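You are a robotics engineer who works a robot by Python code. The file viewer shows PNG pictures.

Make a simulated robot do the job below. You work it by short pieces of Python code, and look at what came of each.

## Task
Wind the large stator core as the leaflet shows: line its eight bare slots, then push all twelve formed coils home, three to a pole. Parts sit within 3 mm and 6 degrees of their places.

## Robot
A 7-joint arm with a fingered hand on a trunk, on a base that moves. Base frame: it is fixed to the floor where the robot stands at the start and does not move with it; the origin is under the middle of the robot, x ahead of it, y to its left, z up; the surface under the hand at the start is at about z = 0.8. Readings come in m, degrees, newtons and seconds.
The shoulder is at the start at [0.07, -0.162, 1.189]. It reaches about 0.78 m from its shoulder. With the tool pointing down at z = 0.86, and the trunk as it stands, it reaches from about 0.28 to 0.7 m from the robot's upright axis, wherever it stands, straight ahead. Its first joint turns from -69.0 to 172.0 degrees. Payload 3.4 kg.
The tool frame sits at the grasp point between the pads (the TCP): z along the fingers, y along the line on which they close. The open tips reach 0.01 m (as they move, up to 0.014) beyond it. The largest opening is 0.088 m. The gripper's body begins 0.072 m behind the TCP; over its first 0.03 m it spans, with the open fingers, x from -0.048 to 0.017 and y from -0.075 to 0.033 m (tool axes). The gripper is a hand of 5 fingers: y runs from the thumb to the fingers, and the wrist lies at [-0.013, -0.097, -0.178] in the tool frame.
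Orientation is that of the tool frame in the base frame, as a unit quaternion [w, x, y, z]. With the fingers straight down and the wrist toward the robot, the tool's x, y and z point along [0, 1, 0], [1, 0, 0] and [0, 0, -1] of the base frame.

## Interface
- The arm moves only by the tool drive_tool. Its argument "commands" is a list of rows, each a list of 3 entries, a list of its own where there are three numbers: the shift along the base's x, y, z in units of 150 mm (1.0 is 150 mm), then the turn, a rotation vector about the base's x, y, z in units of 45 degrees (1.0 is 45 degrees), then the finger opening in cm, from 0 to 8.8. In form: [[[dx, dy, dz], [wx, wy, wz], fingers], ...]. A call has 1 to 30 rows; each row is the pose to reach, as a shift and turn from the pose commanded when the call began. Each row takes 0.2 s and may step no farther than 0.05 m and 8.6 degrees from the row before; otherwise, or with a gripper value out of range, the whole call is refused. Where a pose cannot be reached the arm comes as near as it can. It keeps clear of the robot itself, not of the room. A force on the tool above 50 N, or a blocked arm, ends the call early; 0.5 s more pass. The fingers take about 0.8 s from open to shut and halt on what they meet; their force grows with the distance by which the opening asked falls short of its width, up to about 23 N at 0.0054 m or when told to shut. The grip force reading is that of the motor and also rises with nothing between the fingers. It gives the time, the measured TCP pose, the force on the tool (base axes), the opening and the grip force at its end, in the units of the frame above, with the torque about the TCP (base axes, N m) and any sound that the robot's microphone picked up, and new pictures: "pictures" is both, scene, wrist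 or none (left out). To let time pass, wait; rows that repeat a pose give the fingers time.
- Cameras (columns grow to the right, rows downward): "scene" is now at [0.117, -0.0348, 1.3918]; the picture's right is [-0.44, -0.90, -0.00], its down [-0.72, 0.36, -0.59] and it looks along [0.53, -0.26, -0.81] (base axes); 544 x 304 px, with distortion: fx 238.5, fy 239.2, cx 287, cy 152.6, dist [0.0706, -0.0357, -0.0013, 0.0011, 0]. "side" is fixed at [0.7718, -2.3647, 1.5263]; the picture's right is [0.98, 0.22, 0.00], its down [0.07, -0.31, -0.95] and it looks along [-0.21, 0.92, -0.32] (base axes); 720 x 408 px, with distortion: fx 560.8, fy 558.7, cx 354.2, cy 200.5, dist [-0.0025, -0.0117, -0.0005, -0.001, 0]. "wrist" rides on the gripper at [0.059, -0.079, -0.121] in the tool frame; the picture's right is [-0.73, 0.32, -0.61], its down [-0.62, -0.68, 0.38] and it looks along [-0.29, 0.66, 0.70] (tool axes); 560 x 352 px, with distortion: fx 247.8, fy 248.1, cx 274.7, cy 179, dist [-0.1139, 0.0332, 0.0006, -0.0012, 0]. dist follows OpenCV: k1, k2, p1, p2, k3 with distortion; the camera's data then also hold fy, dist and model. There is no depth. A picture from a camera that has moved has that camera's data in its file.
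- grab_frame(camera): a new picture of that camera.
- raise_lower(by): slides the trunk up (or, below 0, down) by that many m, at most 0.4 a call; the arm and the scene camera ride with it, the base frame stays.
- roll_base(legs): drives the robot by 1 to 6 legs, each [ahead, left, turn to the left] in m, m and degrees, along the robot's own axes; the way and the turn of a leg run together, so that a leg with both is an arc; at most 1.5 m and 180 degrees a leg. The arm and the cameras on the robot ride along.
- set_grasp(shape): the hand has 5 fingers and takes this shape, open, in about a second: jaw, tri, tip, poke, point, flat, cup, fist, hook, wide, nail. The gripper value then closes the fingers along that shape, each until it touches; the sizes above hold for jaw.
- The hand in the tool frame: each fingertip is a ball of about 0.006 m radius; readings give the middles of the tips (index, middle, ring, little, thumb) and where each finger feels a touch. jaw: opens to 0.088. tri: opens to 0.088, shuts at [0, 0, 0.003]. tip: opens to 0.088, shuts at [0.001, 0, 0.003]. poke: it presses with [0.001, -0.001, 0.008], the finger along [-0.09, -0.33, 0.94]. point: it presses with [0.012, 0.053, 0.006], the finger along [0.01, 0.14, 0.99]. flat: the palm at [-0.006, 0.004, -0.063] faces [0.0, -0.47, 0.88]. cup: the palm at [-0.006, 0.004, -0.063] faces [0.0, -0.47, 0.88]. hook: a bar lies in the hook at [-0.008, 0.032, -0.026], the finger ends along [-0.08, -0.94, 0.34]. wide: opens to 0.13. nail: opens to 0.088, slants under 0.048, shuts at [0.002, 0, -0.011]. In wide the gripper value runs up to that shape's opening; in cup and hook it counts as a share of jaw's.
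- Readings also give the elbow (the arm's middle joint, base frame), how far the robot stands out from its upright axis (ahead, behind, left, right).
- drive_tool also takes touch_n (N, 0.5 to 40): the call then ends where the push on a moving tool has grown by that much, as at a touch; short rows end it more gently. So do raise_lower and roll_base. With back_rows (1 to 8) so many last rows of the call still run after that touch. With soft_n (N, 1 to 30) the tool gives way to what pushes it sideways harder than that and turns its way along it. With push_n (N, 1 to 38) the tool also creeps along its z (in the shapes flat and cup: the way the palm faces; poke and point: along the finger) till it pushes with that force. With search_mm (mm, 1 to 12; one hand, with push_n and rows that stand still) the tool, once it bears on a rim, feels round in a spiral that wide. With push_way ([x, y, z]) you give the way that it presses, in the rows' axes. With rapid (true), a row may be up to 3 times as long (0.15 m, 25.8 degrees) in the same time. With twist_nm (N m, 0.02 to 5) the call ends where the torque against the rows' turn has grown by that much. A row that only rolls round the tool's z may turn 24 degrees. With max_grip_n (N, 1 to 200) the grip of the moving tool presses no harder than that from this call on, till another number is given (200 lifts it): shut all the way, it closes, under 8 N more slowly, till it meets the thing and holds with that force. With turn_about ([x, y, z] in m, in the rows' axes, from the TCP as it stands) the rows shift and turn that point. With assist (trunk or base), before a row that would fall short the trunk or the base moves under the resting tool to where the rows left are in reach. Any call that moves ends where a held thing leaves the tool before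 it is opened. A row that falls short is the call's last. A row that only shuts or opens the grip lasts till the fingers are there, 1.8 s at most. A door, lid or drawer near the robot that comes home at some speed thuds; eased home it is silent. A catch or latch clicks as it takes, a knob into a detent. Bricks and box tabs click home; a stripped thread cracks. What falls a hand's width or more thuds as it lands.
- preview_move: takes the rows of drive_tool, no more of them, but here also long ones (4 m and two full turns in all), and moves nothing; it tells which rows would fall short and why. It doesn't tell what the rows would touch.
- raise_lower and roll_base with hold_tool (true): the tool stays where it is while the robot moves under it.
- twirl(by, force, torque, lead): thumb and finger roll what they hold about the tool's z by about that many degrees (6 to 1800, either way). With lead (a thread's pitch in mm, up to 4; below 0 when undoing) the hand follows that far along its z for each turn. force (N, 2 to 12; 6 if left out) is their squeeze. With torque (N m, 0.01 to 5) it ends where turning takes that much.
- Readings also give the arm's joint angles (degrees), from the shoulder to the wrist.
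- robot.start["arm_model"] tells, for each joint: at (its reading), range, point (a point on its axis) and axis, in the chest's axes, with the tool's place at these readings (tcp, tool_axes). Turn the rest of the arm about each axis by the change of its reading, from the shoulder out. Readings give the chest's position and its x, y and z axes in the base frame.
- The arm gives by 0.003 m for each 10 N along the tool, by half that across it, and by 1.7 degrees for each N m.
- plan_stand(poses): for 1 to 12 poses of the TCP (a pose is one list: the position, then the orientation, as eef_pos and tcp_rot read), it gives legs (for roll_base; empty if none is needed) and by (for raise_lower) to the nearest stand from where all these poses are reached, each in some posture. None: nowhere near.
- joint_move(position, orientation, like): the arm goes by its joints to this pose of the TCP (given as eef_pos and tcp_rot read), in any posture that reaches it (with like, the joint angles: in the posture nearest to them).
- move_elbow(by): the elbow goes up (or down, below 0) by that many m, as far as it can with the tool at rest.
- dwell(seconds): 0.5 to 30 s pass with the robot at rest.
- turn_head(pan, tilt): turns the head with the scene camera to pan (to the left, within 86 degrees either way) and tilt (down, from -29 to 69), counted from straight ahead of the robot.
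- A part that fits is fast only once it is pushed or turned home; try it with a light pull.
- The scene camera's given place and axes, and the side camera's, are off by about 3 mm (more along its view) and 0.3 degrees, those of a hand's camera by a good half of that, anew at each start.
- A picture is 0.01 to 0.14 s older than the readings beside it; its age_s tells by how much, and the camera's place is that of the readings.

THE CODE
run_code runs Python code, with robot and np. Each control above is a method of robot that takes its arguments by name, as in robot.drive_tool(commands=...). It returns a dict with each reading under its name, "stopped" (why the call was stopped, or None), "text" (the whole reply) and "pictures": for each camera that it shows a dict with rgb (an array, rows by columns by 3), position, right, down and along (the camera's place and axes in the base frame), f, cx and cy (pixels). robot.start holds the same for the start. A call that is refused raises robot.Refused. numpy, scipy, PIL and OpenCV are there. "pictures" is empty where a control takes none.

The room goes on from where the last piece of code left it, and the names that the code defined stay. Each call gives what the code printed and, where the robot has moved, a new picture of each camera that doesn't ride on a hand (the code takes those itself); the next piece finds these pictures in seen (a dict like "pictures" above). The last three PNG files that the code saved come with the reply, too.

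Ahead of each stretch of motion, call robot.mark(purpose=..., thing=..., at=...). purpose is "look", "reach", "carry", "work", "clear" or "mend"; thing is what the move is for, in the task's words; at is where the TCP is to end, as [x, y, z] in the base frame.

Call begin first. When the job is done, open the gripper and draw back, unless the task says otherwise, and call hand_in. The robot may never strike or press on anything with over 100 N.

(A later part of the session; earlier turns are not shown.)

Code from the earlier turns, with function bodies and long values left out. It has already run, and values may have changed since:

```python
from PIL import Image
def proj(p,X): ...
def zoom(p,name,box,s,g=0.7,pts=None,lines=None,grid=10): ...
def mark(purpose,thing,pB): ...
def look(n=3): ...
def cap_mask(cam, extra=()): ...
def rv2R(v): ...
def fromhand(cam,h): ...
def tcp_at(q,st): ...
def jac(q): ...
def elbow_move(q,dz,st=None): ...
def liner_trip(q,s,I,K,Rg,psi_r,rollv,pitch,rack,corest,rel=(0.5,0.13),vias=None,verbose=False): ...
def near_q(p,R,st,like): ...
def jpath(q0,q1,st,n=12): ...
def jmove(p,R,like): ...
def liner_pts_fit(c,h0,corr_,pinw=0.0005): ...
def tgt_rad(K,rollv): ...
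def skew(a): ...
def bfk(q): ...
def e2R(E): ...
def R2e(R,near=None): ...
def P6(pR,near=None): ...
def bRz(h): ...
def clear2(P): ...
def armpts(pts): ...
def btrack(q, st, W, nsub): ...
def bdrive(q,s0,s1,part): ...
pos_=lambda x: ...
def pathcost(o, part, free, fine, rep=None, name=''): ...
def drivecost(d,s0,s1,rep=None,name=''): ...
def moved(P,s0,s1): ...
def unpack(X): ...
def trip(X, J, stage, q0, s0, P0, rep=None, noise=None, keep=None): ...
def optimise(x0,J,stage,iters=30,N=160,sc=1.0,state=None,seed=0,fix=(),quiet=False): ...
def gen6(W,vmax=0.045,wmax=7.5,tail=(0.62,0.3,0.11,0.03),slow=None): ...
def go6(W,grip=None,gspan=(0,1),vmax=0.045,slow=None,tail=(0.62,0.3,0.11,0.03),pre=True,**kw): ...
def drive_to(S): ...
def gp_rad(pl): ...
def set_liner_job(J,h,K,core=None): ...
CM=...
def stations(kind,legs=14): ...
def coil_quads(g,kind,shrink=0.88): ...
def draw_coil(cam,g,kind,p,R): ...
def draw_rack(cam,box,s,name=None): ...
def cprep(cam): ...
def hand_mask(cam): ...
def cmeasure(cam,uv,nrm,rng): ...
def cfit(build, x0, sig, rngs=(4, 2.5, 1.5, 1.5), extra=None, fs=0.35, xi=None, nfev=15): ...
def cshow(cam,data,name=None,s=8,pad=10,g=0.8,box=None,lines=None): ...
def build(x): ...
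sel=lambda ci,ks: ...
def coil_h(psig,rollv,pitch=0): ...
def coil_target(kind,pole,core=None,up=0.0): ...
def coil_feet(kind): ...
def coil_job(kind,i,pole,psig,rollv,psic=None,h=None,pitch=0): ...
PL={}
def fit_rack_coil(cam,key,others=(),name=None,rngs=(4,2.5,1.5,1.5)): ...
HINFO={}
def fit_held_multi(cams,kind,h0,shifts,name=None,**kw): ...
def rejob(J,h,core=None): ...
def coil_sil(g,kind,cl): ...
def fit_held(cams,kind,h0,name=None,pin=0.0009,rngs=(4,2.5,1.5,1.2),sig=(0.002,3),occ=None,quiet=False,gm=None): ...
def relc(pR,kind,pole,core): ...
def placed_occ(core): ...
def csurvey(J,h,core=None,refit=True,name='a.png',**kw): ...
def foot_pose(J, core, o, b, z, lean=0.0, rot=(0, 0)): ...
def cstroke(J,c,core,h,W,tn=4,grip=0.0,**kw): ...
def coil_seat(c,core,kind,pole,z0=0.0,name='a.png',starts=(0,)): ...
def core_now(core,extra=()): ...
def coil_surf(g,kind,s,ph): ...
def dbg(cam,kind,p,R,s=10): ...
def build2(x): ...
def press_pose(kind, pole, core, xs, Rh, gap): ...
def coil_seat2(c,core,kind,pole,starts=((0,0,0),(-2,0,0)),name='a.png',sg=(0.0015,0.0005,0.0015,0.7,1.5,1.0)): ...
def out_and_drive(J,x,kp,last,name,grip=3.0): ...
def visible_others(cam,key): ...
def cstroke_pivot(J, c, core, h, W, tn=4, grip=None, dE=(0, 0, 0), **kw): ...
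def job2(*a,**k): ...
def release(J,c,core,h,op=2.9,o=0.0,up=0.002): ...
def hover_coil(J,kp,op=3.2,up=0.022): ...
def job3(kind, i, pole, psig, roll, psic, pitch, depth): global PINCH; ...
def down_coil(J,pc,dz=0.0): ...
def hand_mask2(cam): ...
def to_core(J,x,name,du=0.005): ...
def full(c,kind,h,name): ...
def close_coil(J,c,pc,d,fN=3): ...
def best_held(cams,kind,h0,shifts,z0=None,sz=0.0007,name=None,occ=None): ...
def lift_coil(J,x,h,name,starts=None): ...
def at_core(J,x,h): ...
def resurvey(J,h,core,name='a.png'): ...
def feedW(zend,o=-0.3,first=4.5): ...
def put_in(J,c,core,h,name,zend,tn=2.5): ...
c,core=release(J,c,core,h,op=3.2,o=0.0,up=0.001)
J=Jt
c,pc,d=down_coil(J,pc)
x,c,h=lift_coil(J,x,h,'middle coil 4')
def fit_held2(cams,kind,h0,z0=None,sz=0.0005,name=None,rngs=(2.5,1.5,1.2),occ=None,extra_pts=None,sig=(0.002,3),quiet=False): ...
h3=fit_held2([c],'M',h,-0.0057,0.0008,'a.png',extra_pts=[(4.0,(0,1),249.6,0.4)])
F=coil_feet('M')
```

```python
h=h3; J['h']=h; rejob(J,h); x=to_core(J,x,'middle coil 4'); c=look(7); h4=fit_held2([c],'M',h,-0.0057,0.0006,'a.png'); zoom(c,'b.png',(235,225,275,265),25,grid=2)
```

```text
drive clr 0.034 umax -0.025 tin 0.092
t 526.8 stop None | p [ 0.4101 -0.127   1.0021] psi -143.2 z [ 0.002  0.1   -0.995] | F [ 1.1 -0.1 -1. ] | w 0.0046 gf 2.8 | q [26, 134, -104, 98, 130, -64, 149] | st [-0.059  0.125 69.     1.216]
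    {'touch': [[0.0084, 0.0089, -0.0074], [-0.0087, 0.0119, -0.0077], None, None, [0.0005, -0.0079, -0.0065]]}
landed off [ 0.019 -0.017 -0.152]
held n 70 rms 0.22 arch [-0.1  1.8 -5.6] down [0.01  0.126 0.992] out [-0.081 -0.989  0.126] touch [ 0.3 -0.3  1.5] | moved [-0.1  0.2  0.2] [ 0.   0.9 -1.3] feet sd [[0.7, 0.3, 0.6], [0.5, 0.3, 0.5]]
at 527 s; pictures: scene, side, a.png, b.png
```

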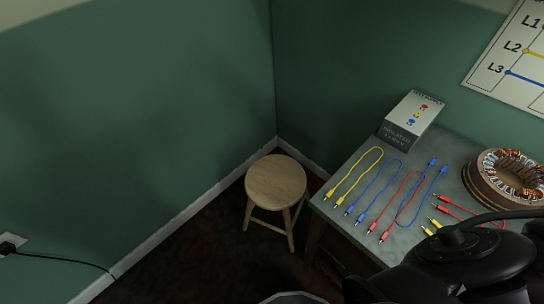

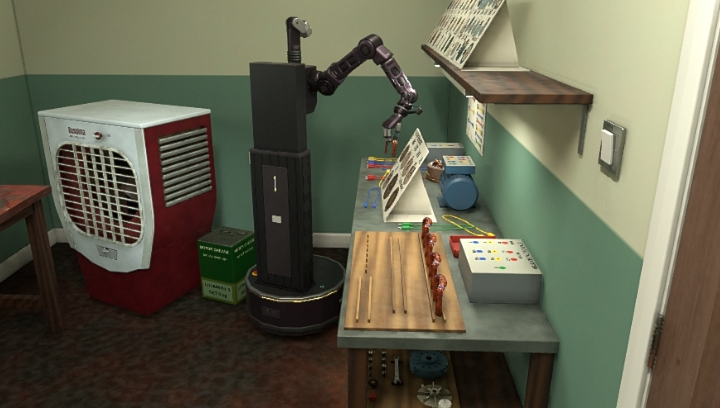

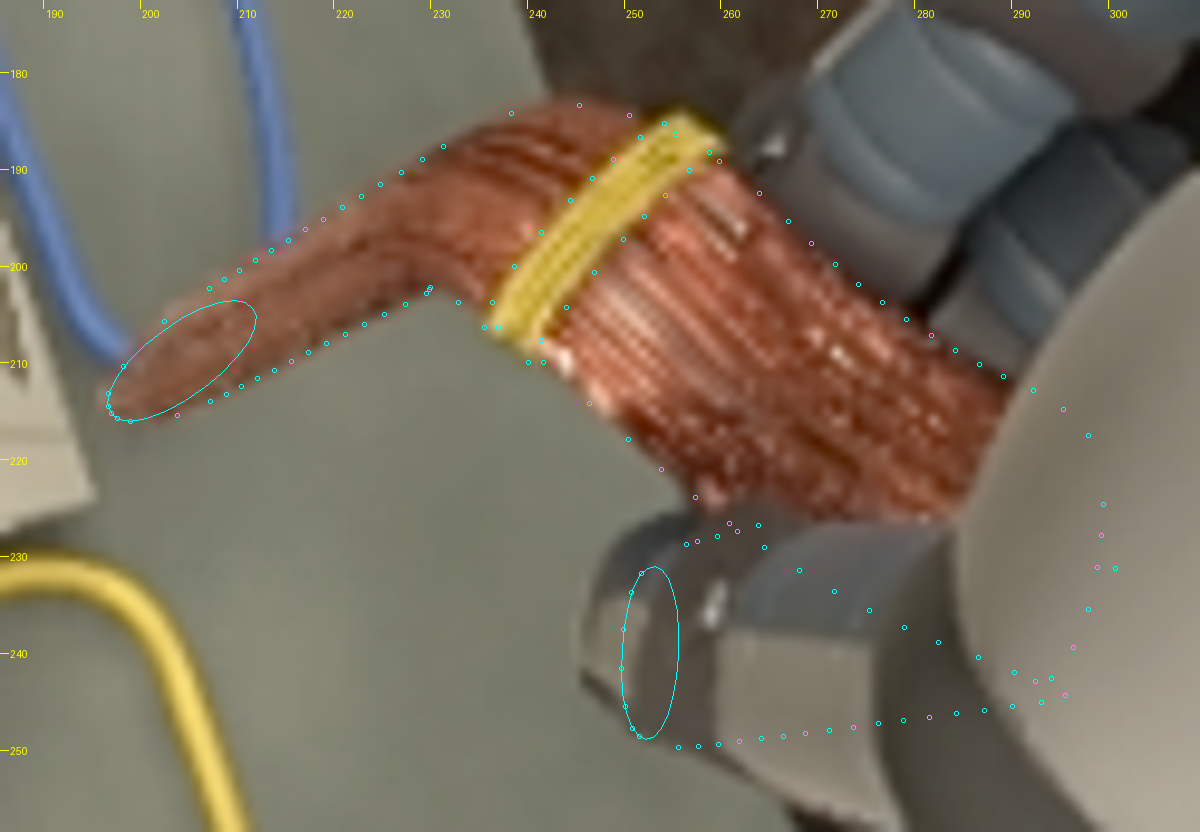

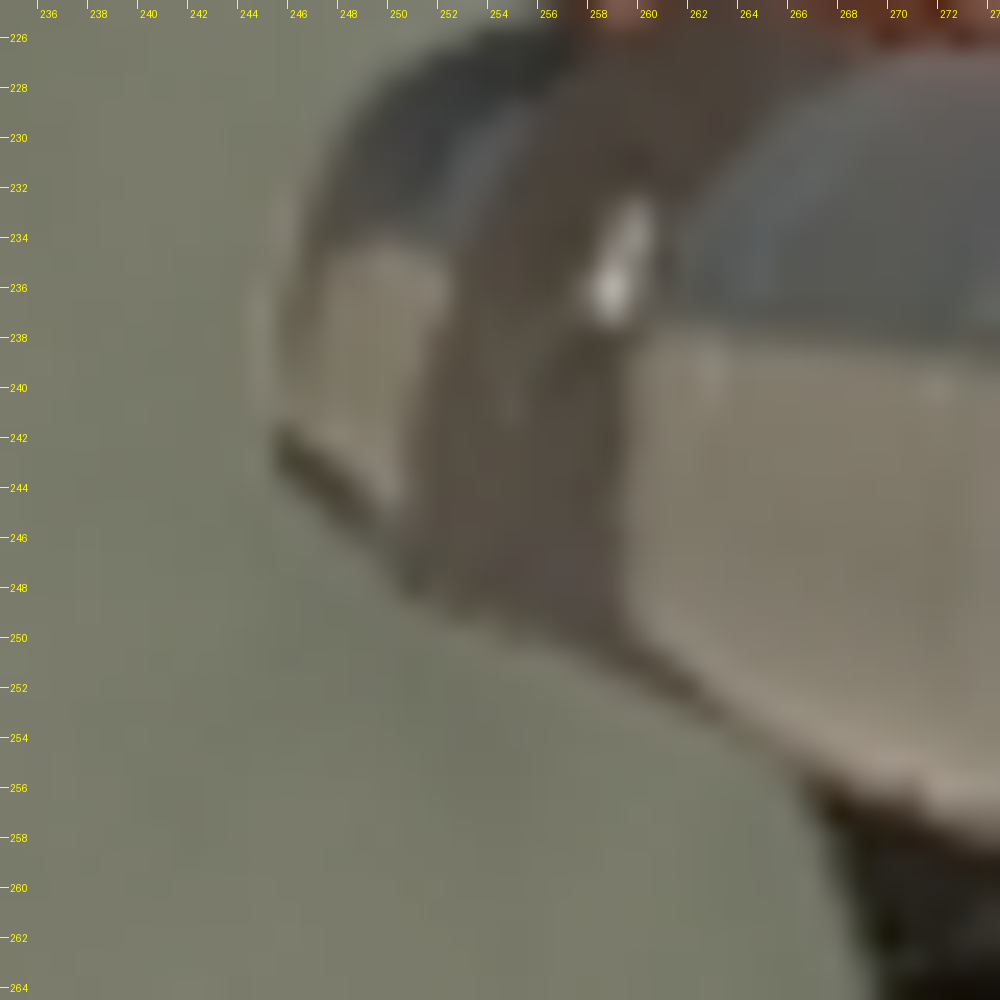

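```python
h=h4; J['h']=h; rejob(J,h); x,kp,cst=optimise(x,J,5,iters=10,N=140,sc=0.3); print(kp['approach'].round(3)); assert cst<45
go6(kp['approach'][:-1]); c,core,h=resurvey(J,h,core)
```

```text
cost 16.8
approach  rows 13 m 11 fine 26 rate 10 ac 0.068 hc 0.033/0.049 err 0.0010 q [4, 99, -57, 76, 82, -53, 120]
{'V1': [0.515, -0.01, 0.945, -62.528, 11.479, 15.565], 'C1': [0.395, -0.231, 0.995, -110.335, -24.985, 38.47], 'S1': [-0.025, -0.787, 54.743], 'C2': [0.38, -0.371, 1.002, -158.563, -4.489, 3.228], 'S2': [-0.083, 0.142, 69.153], 'V2': [0.46, 0.074, 1.021, -95.078, -6.479, 6.725]}
[[   0.41    -0.127    1.002 -142.923   -4.53     3.567]
 [   0.46     0.074    1.021  -95.078   -6.479    6.725]
 [   0.624    0.071    0.956  -57.225   -0.554    7.232]
 [   0.624    0.071    0.936  -57.225   -0.554    7.232]
 [   0.624    0.071    0.876  -57.225   -0.554    7.232]]
model {'n': 16, 'm': 10, 'step': 8, 'ac': np.float64(0.058), 'hc': np.float64(0.047), 'err': np.float64(0.0), 'q': [-4, 111, -54, 82, 93, -50, 117]}
preview: every row is in reach
t 530.3 stop None | p [0.6213 0.0707 0.9366] psi -57.2 z [-0.078  0.099 -0.992] | F [-0.9 -1.  -1.2] | w 0.0045 gf 3.2 | q [6, 109, -59, 84, 88, -54, 118] | st [-0.059  0.125 69.     1.217]
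    {'touch': [[0.0088, 0.0088, -0.0078], [-0.0107, 0.0126, -0.0085], None, None, [0.0004, -0.0084, -0.0058]]}
held n 46 rms 0.23 arch [-0.4  2.1 -5.6] down [-0.022  0.128  0.991] out [-0.079 -0.989  0.126] touch [ 0.7 -0.2  1.5] | moved [-0.4  0.3 -0. ] [ 1.8 -0.  -0.1] feet sd [[1.1, 0.3, 0.5], [0.5, 0.3, 0.5]]
core n 223 rms 0.17 [0.6626 0.019  0.8624] yaw 37.47 [0.0023 0.0002]
feet (out,aside,over core top) mm [[-0.4, 4.1, 14.9], [-0.5, 4.2, 13.3]] rot [ 1.9  0.1 -0.1]
at 530 s; pictures: scene, side, a.png
```

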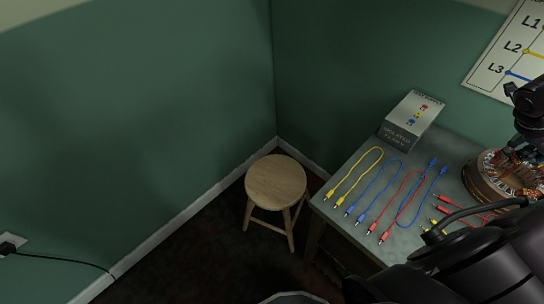

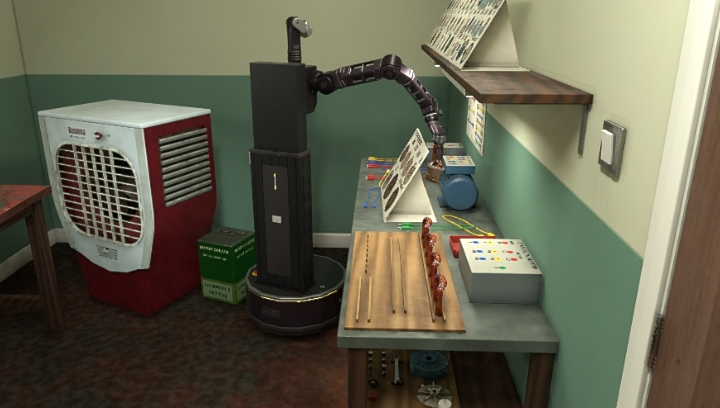

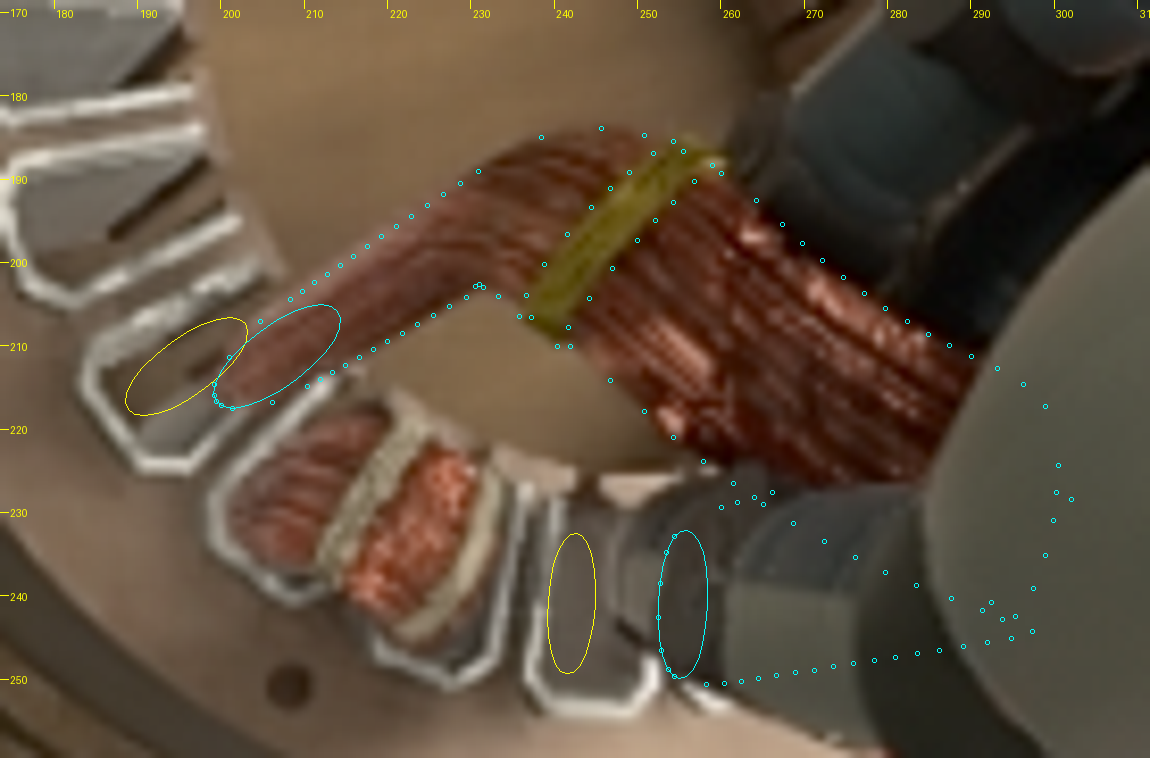

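```python
r=cstroke(J,c,core,h,[(-0.3,1.5,11,0),(-0.3,0.2,8,0),(-0.3,0,5.8,0),(-0.3,0,5.8,0)],tn=2.5)
c,core,h=resurvey(J,h,core)
```

```text
t 531.3 stop None | p [0.6239 0.072  0.9267] psi -56.9 z [-0.05   0.127 -0.991] | F [ 0.1  0.5 -0.2] | w 0.0054 gf 3.4 | q [6, 109, -60, 84, 86, -51, 121] | st [-0.059  0.125 69.     1.217]
    {'touch': [[0.0079, 0.0093, -0.0089], [-0.0104, 0.0122, -0.0093], None, None, [0.0014, -0.0085, -0.0073]]}
held n 52 rms 0.26 arch [-0.6  1.9 -5.5] down [-0.021  0.146  0.989] out [-0.074 -0.987  0.145] touch [ 0.4 -0.6  2.8] | moved [-0.2 -0.2  0. ] [ 0.   1.1 -0.3] feet sd [[1.0, 0.3, 0.5], [0.4, 0.3, 0.5]]
core n 209 rms 0.18 [0.6645 0.0184 0.8611] yaw 37.53 [ 0.0002 -0.0017]
feet (out,aside,over core top) mm [[0.1, 0.3, 5.4], [-0.2, 0.3, 5.5]] rot [-0.2  0.9 -0.4]
at 531 s; pictures: scene, side, a.png
```

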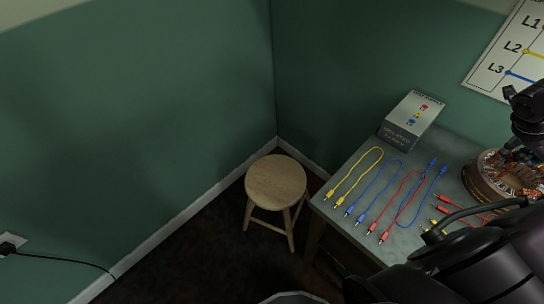

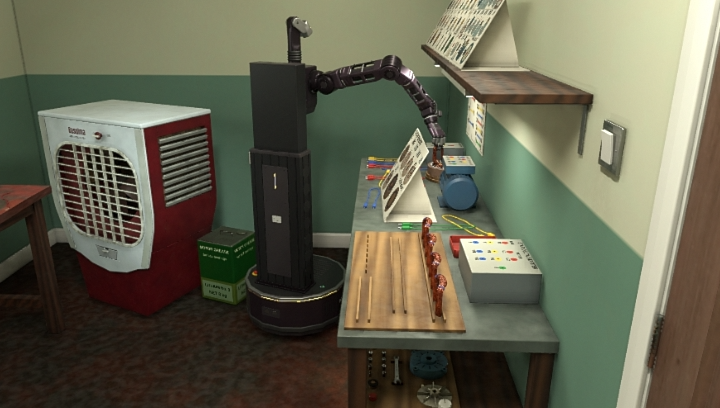

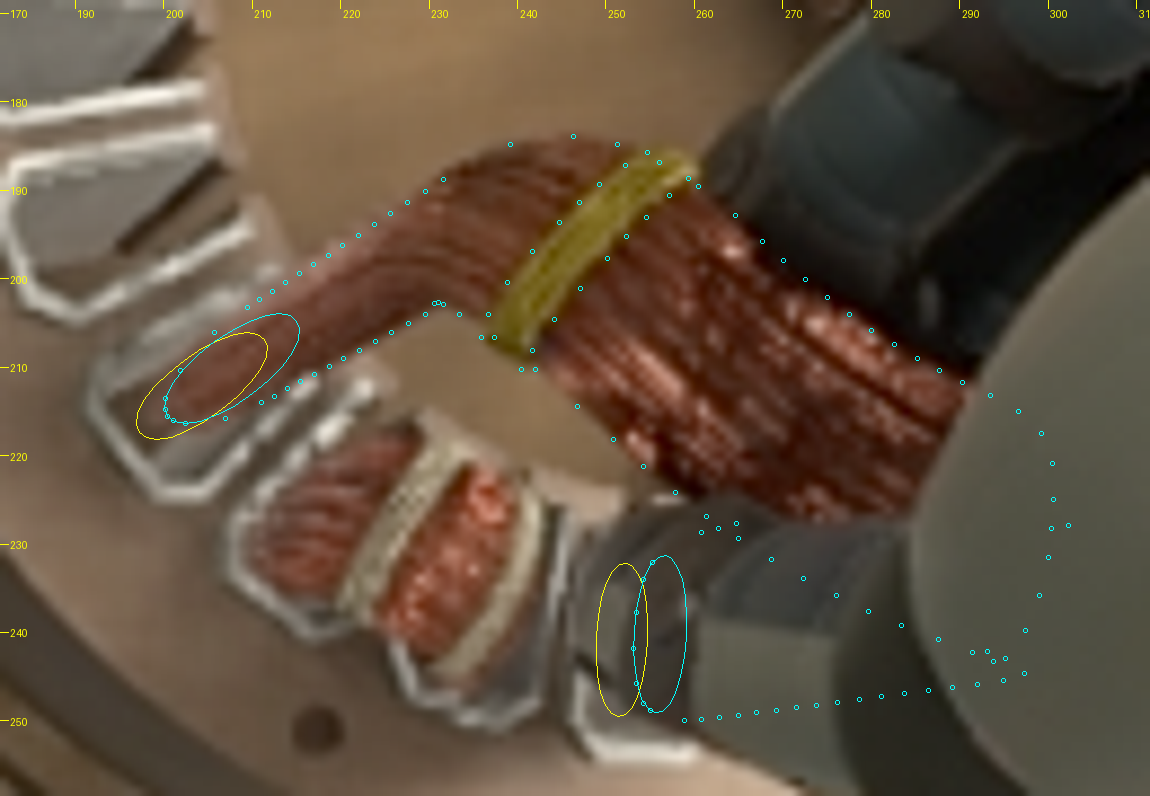

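```python
mark('work','middle coil 4',J['Tq'][:3]+[0,0,0.015])
r=cstroke(J,c,core,h,feedW(-30.5,-0.2,4.3),tn=2.5)
c,core,h=csurvey(J,h,core,False,'a.png')
```

```text
t 534.0 stop None | p [0.6268 0.0716 0.8936] psi -56.5 z [-0.059  0.132 -0.99 ] | F [-0.   0.9 -1.6] | w 0.005 gf 2.7 | q [6, 103, -60, 80, 83, -50, 121] | st [-0.059  0.125 69.     1.217]
    {'touch': [[0.009, 0.0092, -0.0091], None, None, None, [0.0016, -0.0084, -0.0059]]}
core n 175 rms 0.16 [0.6656 0.0175 0.8642] yaw 37.46 [-0.0017  0.0011]
feet (out,aside,over core top) mm [[-0.3, -1.3, -30.6], [-0.2, -1.3, -30.6]] rot [-0.   0.1  0.1]
at 534 s; pictures: scene, side, a.png
```

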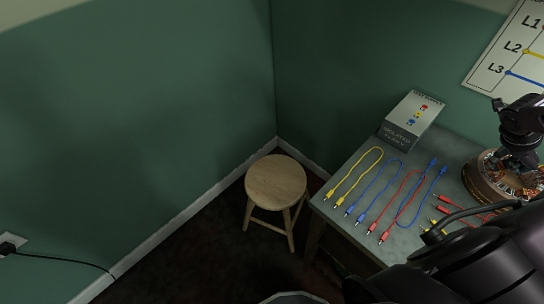

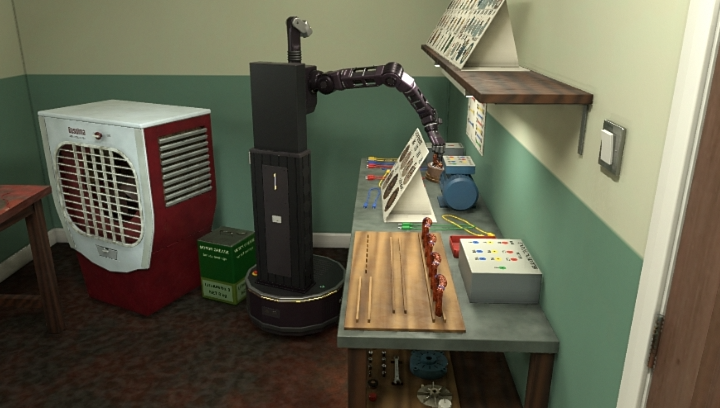

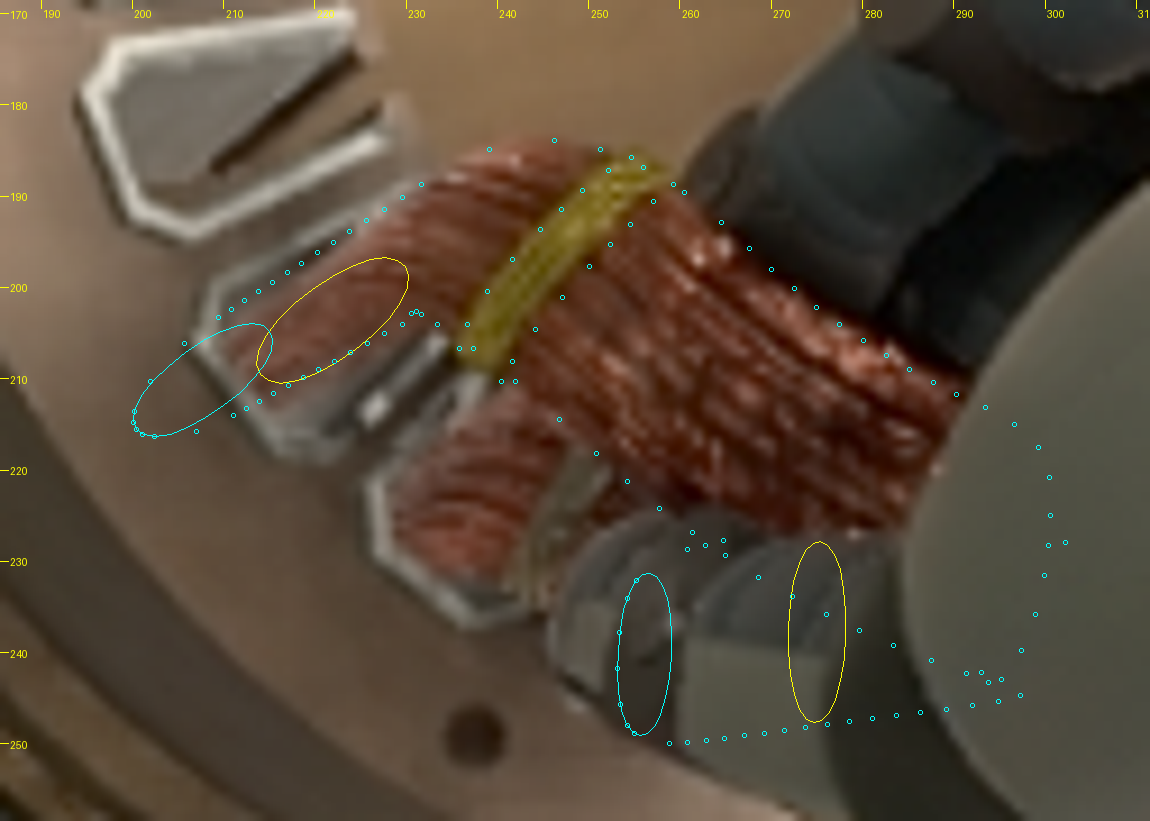

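```python
c,core=release(J,c,core,h,op=3.2,o=-0.2,up=0.0); zoom(c,'b.png',(100,60,420,330),3.3)
```

```text
t 537.4 stop None | p [0.6265 0.0711 0.8934] psi -56.5 z [-0.059  0.132 -0.99 ] | F [ 0.7 -0.  -0.2] | w 0.0339 gf 0.0 | q [6, 103, -60, 80, 83, -49, 121] | st [-0.059  0.125 69.     1.217]
    {'mean force': [0.13, -0.08, -0.09]}
None
core n 160 rms 0.17 [0.6656 0.0176 0.8641] yaw 37.45 [-0.0022  0.0007]
coil M C off mm [-0.65  0.25 -0.34] rot [ 0.5 -1.1  1.6] n 42 rms 0.29 sd [0.44 0.28 0.98] [0.6 1.1 0.5]
at 537 s; pictures: scene, side, a.png, b.png
```

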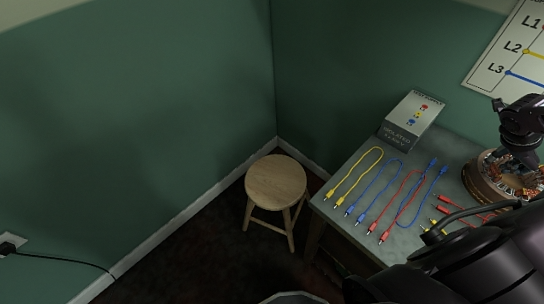

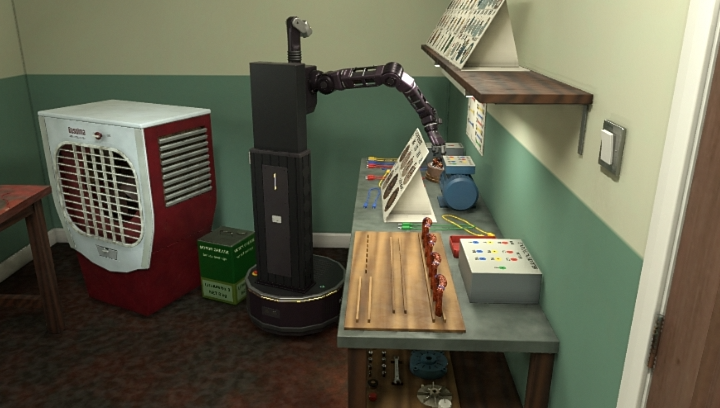

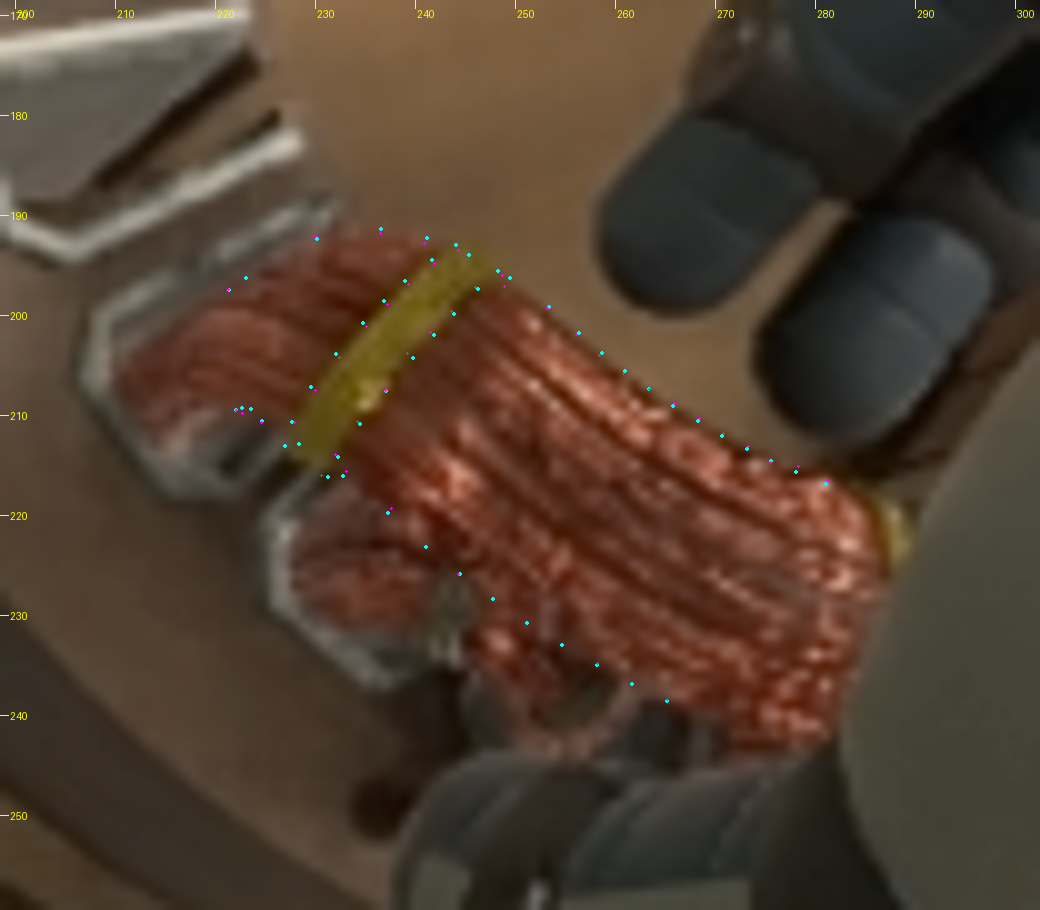

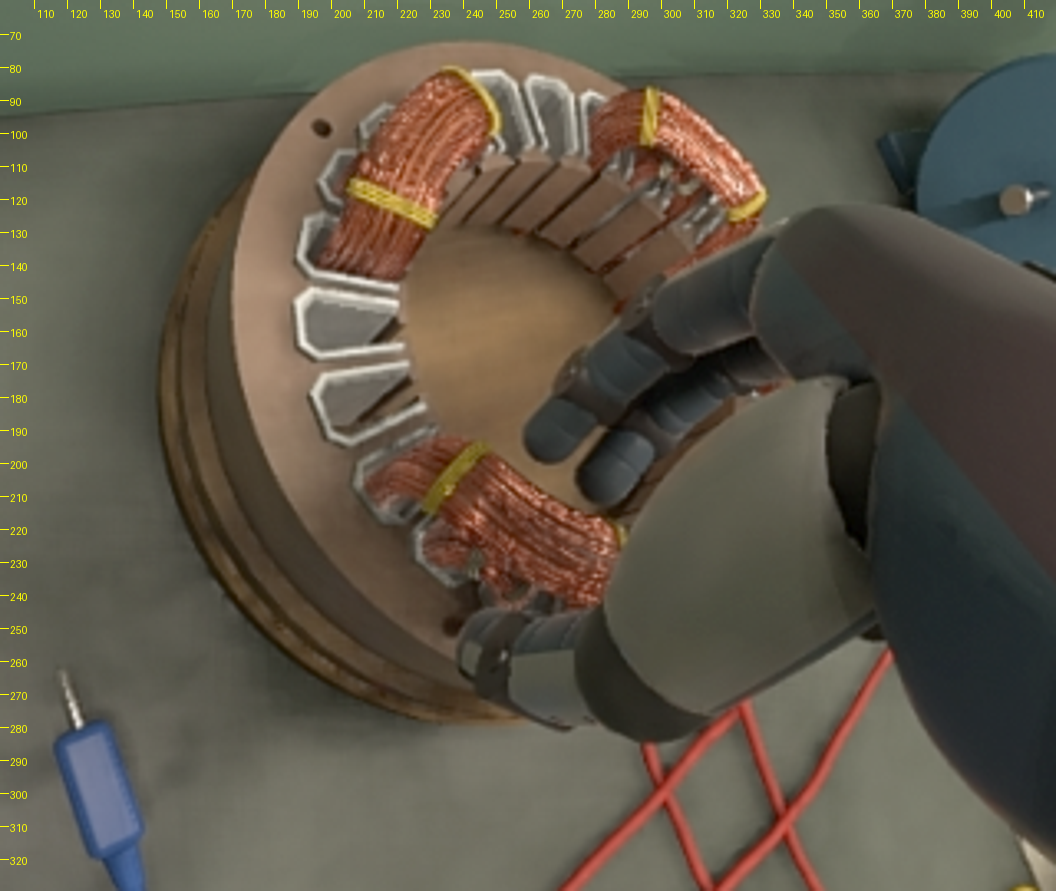

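```python
cM=c; ph=np.linspace(0,2*np.pi,25); ims=[]
base=np.array(c['rgb'])
for psig,rl,pt in [(-186,0,8),(-186,0,14),(-186,-8,8),(-186,8,8),(-186,-15,8),(-6,0,-22)]:
    Jt=job3('L',0,'C',psig,rl,-58,pt,0.010); p,R=fromhand(c,Jt['h0']); uv=draw_coil(c,CM,'L',p,R)
    L=[(proj(c,coil_surf(CM,'L',np.full(25,4.*sg),ph)/1000@R.T+p),(255,255,0)) for sg in (1,-1)]
    L.append(([(246,243),(247,234),(251,228),(262,225),(270,228),(284,228),(284,240),(277,258),(258,251),(246,243)],(255,0,0)))
    ims.append(zoom(c,None,(150,150,330,320),2.3,lines=L,pts=uv,grid=0))
W_=Image.new('RGB',(ims[0].width*3,ims[0].height*2))
for i,m in enumerate(ims): W_.paste(m,(i%3*m.width,i//3*m.height))
W_.save('a.png')
```

```text
at 537 s; pictures: a.png
```

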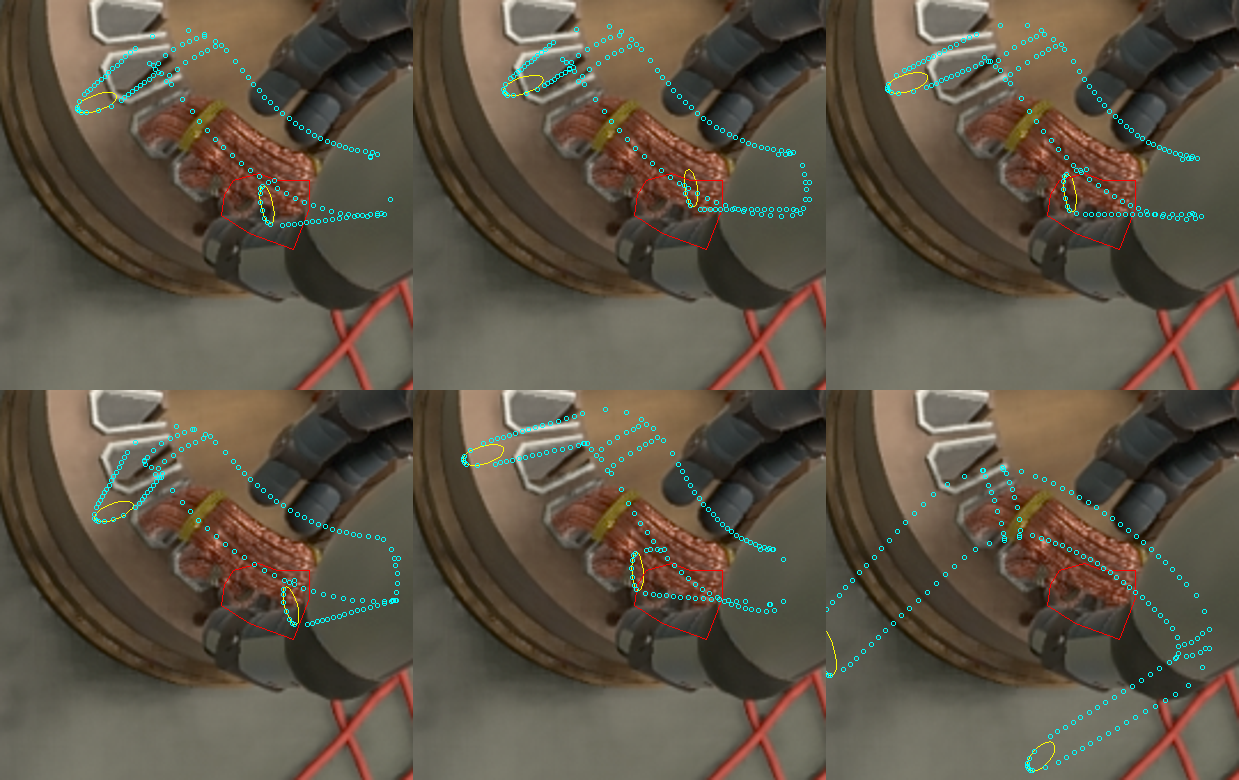

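```python
res={}
for psig,rl,pt in [(-182,0,10),(-178,-13,10),(182,-13,10)]:
    Jt=job3('L',1,'C',psig,rl,-54,pt,0.010); Jt['lift']=0.06; print('=====',psig,rl,pt,Jt['G'].round(3),Jt['Tp'].round(3))
    if psig<0:
        x0=PL['MC3'][0].copy(); x0[13]=-0.786+0.25; x0[:6]=[0.5,0.04,0.96,-75,-5,10]
    else:
        x0=PL['SD3'][0].copy(); x0[13]=-0.66; x0[15:21]=[0.43,-0.15,1.02,120,-10,8]; x0[21:24]=[-0.05,0.27,50]; x0[24:30]=[0.58,0.17,1.0,30,-10,8]
    res[psig,rl]=optimise(x0,Jt,0,iters=55,N=160,sc=0.8,seed=2)+(Jt,)
```

```text
===== -182 0 10 [   0.523   -0.915    0.878 -182.       0.      10.   ] [  0.624   0.072   0.944 -54.57    0.     10.   ]
cost 103.8
out       rows 10 m 10 fine 0 rate 10 ac 0.079 hc 0.047/0.085 err 0.0003 q [13, 137, -83, 124, 138, -64, 135]
drive     to [-0.033 -0.626 57.786  1.217] clr 0.045 umax -0.025 tin 0.115
reach     rows 10 m 6 fine 6 rate 13 ac 0.078 hc 0.054/0.112 err 0.0013 q [7, 98, -88, 53, 158, -71, 164]
lift      rows 6 m 7 fine 0 rate 13 ac 0.075 hc 0.043/0.127 err 0.0012 q [9, 134, -104, 107, 139, -45, 143]
drive     to [-0.069  0.265 64.474  1.217] clr 0.051 umax -0.032 tin 0.090
approach  rows 14 m 13 fine 37 rate 9 ac 0.057 hc 0.035/0.111 err 0.0006 q [9, 102, -78, 65, 106, -34, 90]
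{'V1': [0.512, 0.018, 0.947, -78.125, -10.61, 20.505], 'C1': [0.376, -0.094, 1.017, -115.749, -30.794, 8.414], 'S1': [-0.033, -0.626, 57.786], 'C2': [0.398, -0.332, 0.999, -150.427, -0.418, 5.92], 'S2': [-0.069, 0.265, 64.474], 'V2': [0.536, 0.04, 1.02, -83.274, -1.57, 6.667]}
===== -178 -13 10 [   0.523   -0.916    0.878 -178.     -13.      10.   ] [  0.624   0.072   0.944 -50.57  -13.     10.   ]
cost 104.6
out       rows 10 m 10 fine 0 rate 9 ac 0.068 hc 0.074/0.090 err 0.0004 q [17, 137, -86, 124, 135, -63, 133]
drive     to [-0.036 -0.714 57.74   1.217] clr 0.043 umax -0.025 tin 0.115
reach     rows 9 m 7 fine 7 rate 11 ac 0.081 hc 0.052/0.106 err 0.0006 q [11, 100, -81, 62, 157, -71, 163]
lift      rows 6 m 6 fine 0 rate 8 ac 0.077 hc 0.038/0.121 err 0.0012 q [16, 132, -104, 103, 139, -56, 130]
drive     to [-0.056  0.275 62.709  1.217] clr 0.047 umax -0.033 tin 0.103
approach  rows 13 m 16 fine 28 rate 8 ac 0.045 hc 0.032/0.093 err 0.0007 q [4, 97, -63, 59, 98, -51, 81]
{'V1': [0.501, 0.012, 0.987, -81.64, -12.309, 16.228], 'C1': [0.376, -0.102, 1.012, -114.037, -30.683, 10.526], 'S1': [-0.036, -0.714, 57.74], 'C2': [0.394, -0.311, 0.992, -142.384, -13.787, 6.104], 'S2': [-0.056, 0.275, 62.709], 'V2': [0.553, 0.076, 1.006, -83.76, -9.529, 7.715]}
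===== 182 -13 10 [  0.523  -0.916   0.878 182.    -13.     10.   ] [  0.624   0.072   0.944 -50.57  -13.     10.   ]
cost 111.7
out       rows 26 m 13 fine 0 rate 7 ac 0.085 hc 0.052/0.096 err 0.0012 q [0, 134, -57, 116, 18, 45, 37]
drive     to [-0.032 -0.856 71.226  1.217] clr 0.045 umax -0.032 tin 0.115
reach     rows 8 m 15 fine 20 rate 9 ac 0.050 hc 0.053/0.106 err 0.0017 q [6, 106, -84, 77, -10, 60, -12]
lift      rows 6 m 13 fine 0 rate 10 ac 0.054 hc 0.045/0.121 err 0.0013 q [6, 134, -70, 125, 12, 37, 21]
drive     to [-0.034  0.203 64.023  1.217] clr 0.045 umax -0.032 tin 0.126
approach  rows 27 m 12 fine 23 rate 7 ac 0.047 hc 0.035/0.093 err 0.0015 q [-1, 100, -54, 73, 89, -56, 98]
{'V1': [0.537, 0.229, 0.957, 42.188, -2.062, 6.099], 'C1': [0.456, 0.119, 1.034, 133.389, -7.174, -3.85], 'S1': [-0.032, -0.856, 71.226], 'C2': [0.43, 0.075, 1.001, 144.955, -11.198, 2.983], 'S2': [-0.034, 0.203, 64.023], 'V2': [0.595, 0.191, 1.018, 29.007, -11.297, 3.77]}
at 537 s; pictures: none, as the robot has not moved
```

```python
J=job3('L',1,'C',-178,-13,-51,10,0.0095); J['lift']=0.06
x,kp,cst=optimise(res[-178,-13][0],J,0,iters=35,N=160,sc=0.4,seed=7); PL['LC3']=(x,kp,cst); print(kp['out'].round(3)); print(kp['reach'].round(3)); print(kp['lift'].round(3))
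```

```text
cost 104.3
out       rows 10 m 11 fine 0 rate 8 ac 0.074 hc 0.072/0.099 err 0.0005 q [13, 136, -77, 127, 132, -66, 141]
drive     to [-0.041 -0.717 57.702  1.217] clr 0.043 umax -0.028 tin 0.115
reach     rows 9 m 6 fine 7 rate 10 ac 0.082 hc 0.054/0.106 err 0.0006 q [9, 99, -78, 61, 157, -73, 164]
lift      rows 6 m 5 fine 0 rate 9 ac 0.079 hc 0.037/0.122 err 0.0011 q [18, 133, -102, 103, 141, -57, 128]
drive     to [-0.061  0.27  61.815  1.217] clr 0.051 umax -0.039 tin 0.098
approach  rows 13 m 15 fine 25 rate 8 ac 0.047 hc 0.033/0.093 err 0.0008 q [1, 95, -56, 57, 95, -54, 81]
{'V1': [0.501, 0.021, 0.983, -80.818, -8.387, 15.395], 'C1': [0.372, -0.082, 1.015, -110.792, -30.124, 5.788], 'S1': [-0.041, -0.717, 57.702], 'C2': [0.4, -0.293, 0.993, -140.942, -16.26, 9.48], 'S2': [-0.061, 0.27, 61.815], 'V2': [0.55, 0.074, 1.01, -76.605, -9.558, 9.48]}
[[   0.626    0.071    0.893  -56.659    1.343    8.172]
 [   0.626    0.071    0.928  -56.659    1.343    8.172]
 [   0.501    0.021    0.983  -80.818   -8.387   15.395]
 [   0.313    0.043    1.015 -110.792  -30.124    5.788]]
[[   0.308   -0.871    1.015 -122.091  -30.124    5.788]
 [   0.523   -0.916    0.928 -178.     -13.      10.   ]
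 [   0.523   -0.916    0.878 -178.     -13.      10.   ]]
[[   0.523   -0.916    0.878 -178.     -13.      10.   ]
 [   0.523   -0.916    0.938 -178.     -13.      10.   ]
 [   0.36    -1.01     0.993 -140.942  -16.26     9.48 ]]
at 537 s; pictures: none, as the robot has not moved
```

```python
x,kp,cst=out_and_drive(J,x,kp,'middle coil 4','large coil 1',3.2); print(kp['reach'].round(3))
```

```text
model {'n': 13, 'm': 10, 'step': 7, 'ac': np.float64(0.068), 'hc': np.float64(0.108), 'err': np.float64(0.0), 'q': [9, 136, -76, 127, 134, -63, 138]}
preview: every row is in reach
t 540.4 stop None | p [0.3113 0.0421 1.0144] psi -113.7 z [-0.43   0.276 -0.86 ] | F [ 0.2  0.3 -0.3] | w 0.0339 gf 0.0 | q [12, 136, -77, 128, 132, -65, 141] | st [-0.059  0.125 69.     1.217]
drive clr 0.046 umax -0.026 tin 0.115
t 544.9 stop None | p [ 0.3115 -0.8597  1.0154] psi -125.2 z [-0.368  0.355 -0.859] | F [-0.5  0.8  0.7] | w 0.0339 gf 0.0 | q [12, 136, -77, 128, 132, -65, 141] | st [-0.034 -0.703 57.469  1.218]
landed off [ 0.003  0.009 -0.389]
cost 81.0
reach     rows 9 m 6 fine 6 rate 10 ac 0.079 hc 0.053/0.106 err 0.0008 q [11, 100, -82, 61, 158, -72, 161]
lift      rows 6 m 6 fine 0 rate 12 ac 0.076 hc 0.039/0.122 err 0.0011 q [14, 135, -97, 111, 140, -54, 139]
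drive     to [-0.066  0.231 66.429  1.218] clr 0.044 umax -0.028 tin 0.093
approach  rows 13 m 12 fine 25 rate 8 ac 0.041 hc 0.034/0.093 err 0.0007 q [5, 97, -63, 58, 99, -54, 83]
{'V1': [0.501, 0.021, 0.983, -80.818, -8.387, 15.395], 'C1': [0.372, -0.082, 1.015, -110.792, -30.124, 5.788], 'S1': [-0.037, -0.712, 57.858], 'C2': [0.391, -0.26, 0.994, -144.725, -14.092, 8.529], 'S2': [-0.066, 0.231, 66.429], 'V2': [0.544, 0.082, 1.018, -73.105, -11.084, 12.755]}
[[   0.311   -0.86     1.015 -122.139  -30.209    6.037]
 [   0.523   -0.916    0.928 -178.     -13.      10.   ]
 [   0.523   -0.916    0.878 -178.     -13.      10.   ]]
at 545 s; pictures: scene, side
```

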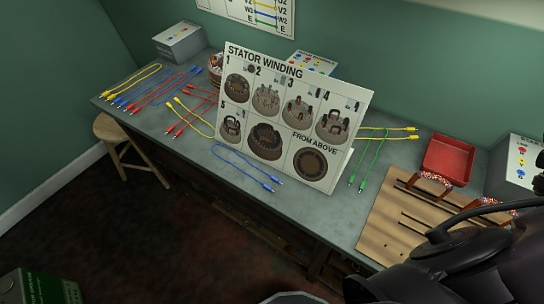

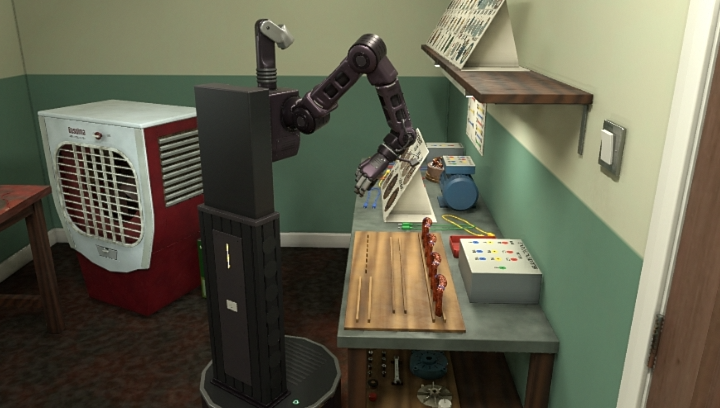

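```python
c,pc=hover_coil(J,kp,3.2,0.026); zoom(c,'b.png',(0,0,420,352),2.6)
```

```text
model {'n': 12, 'm': 6, 'step': 9, 'ac': np.float64(0.079), 'hc': np.float64(0.104), 'err': np.float64(0.0), 'q': [16, 104, -84, 64, 156, -74, 164]}
preview: every row is in reach
t 547.6 stop None | p [ 0.521  -0.9158  0.9023] psi 179.9 z [ 0.168  0.228 -0.959] | F [ 0.5 -1.4 -0.2] | w 0.0339 gf 0.0 | q [11, 105, -82, 66, 158, -72, 163] | st [-0.034 -0.704 57.469  1.218]
coil ('L', 1) n 231 rms 0.28 d mm [-1.93  1.65 -0.22] [-0.05  0.08] yaw -0.5 sd [0.08 0.06 0.15]
to go [ -0.4   1.5 -24. ] [[0.0073, 0.0222, 0.003], [-0.0063, 0.0229, 0.003], [-0.0211, -0.0057, -0.0464], [-0.0311, -0.0072, -0.0524], [-0.0001, -0.0223, 0.0019]]
at 548 s; pictures: scene, side, a.png, b.png
```

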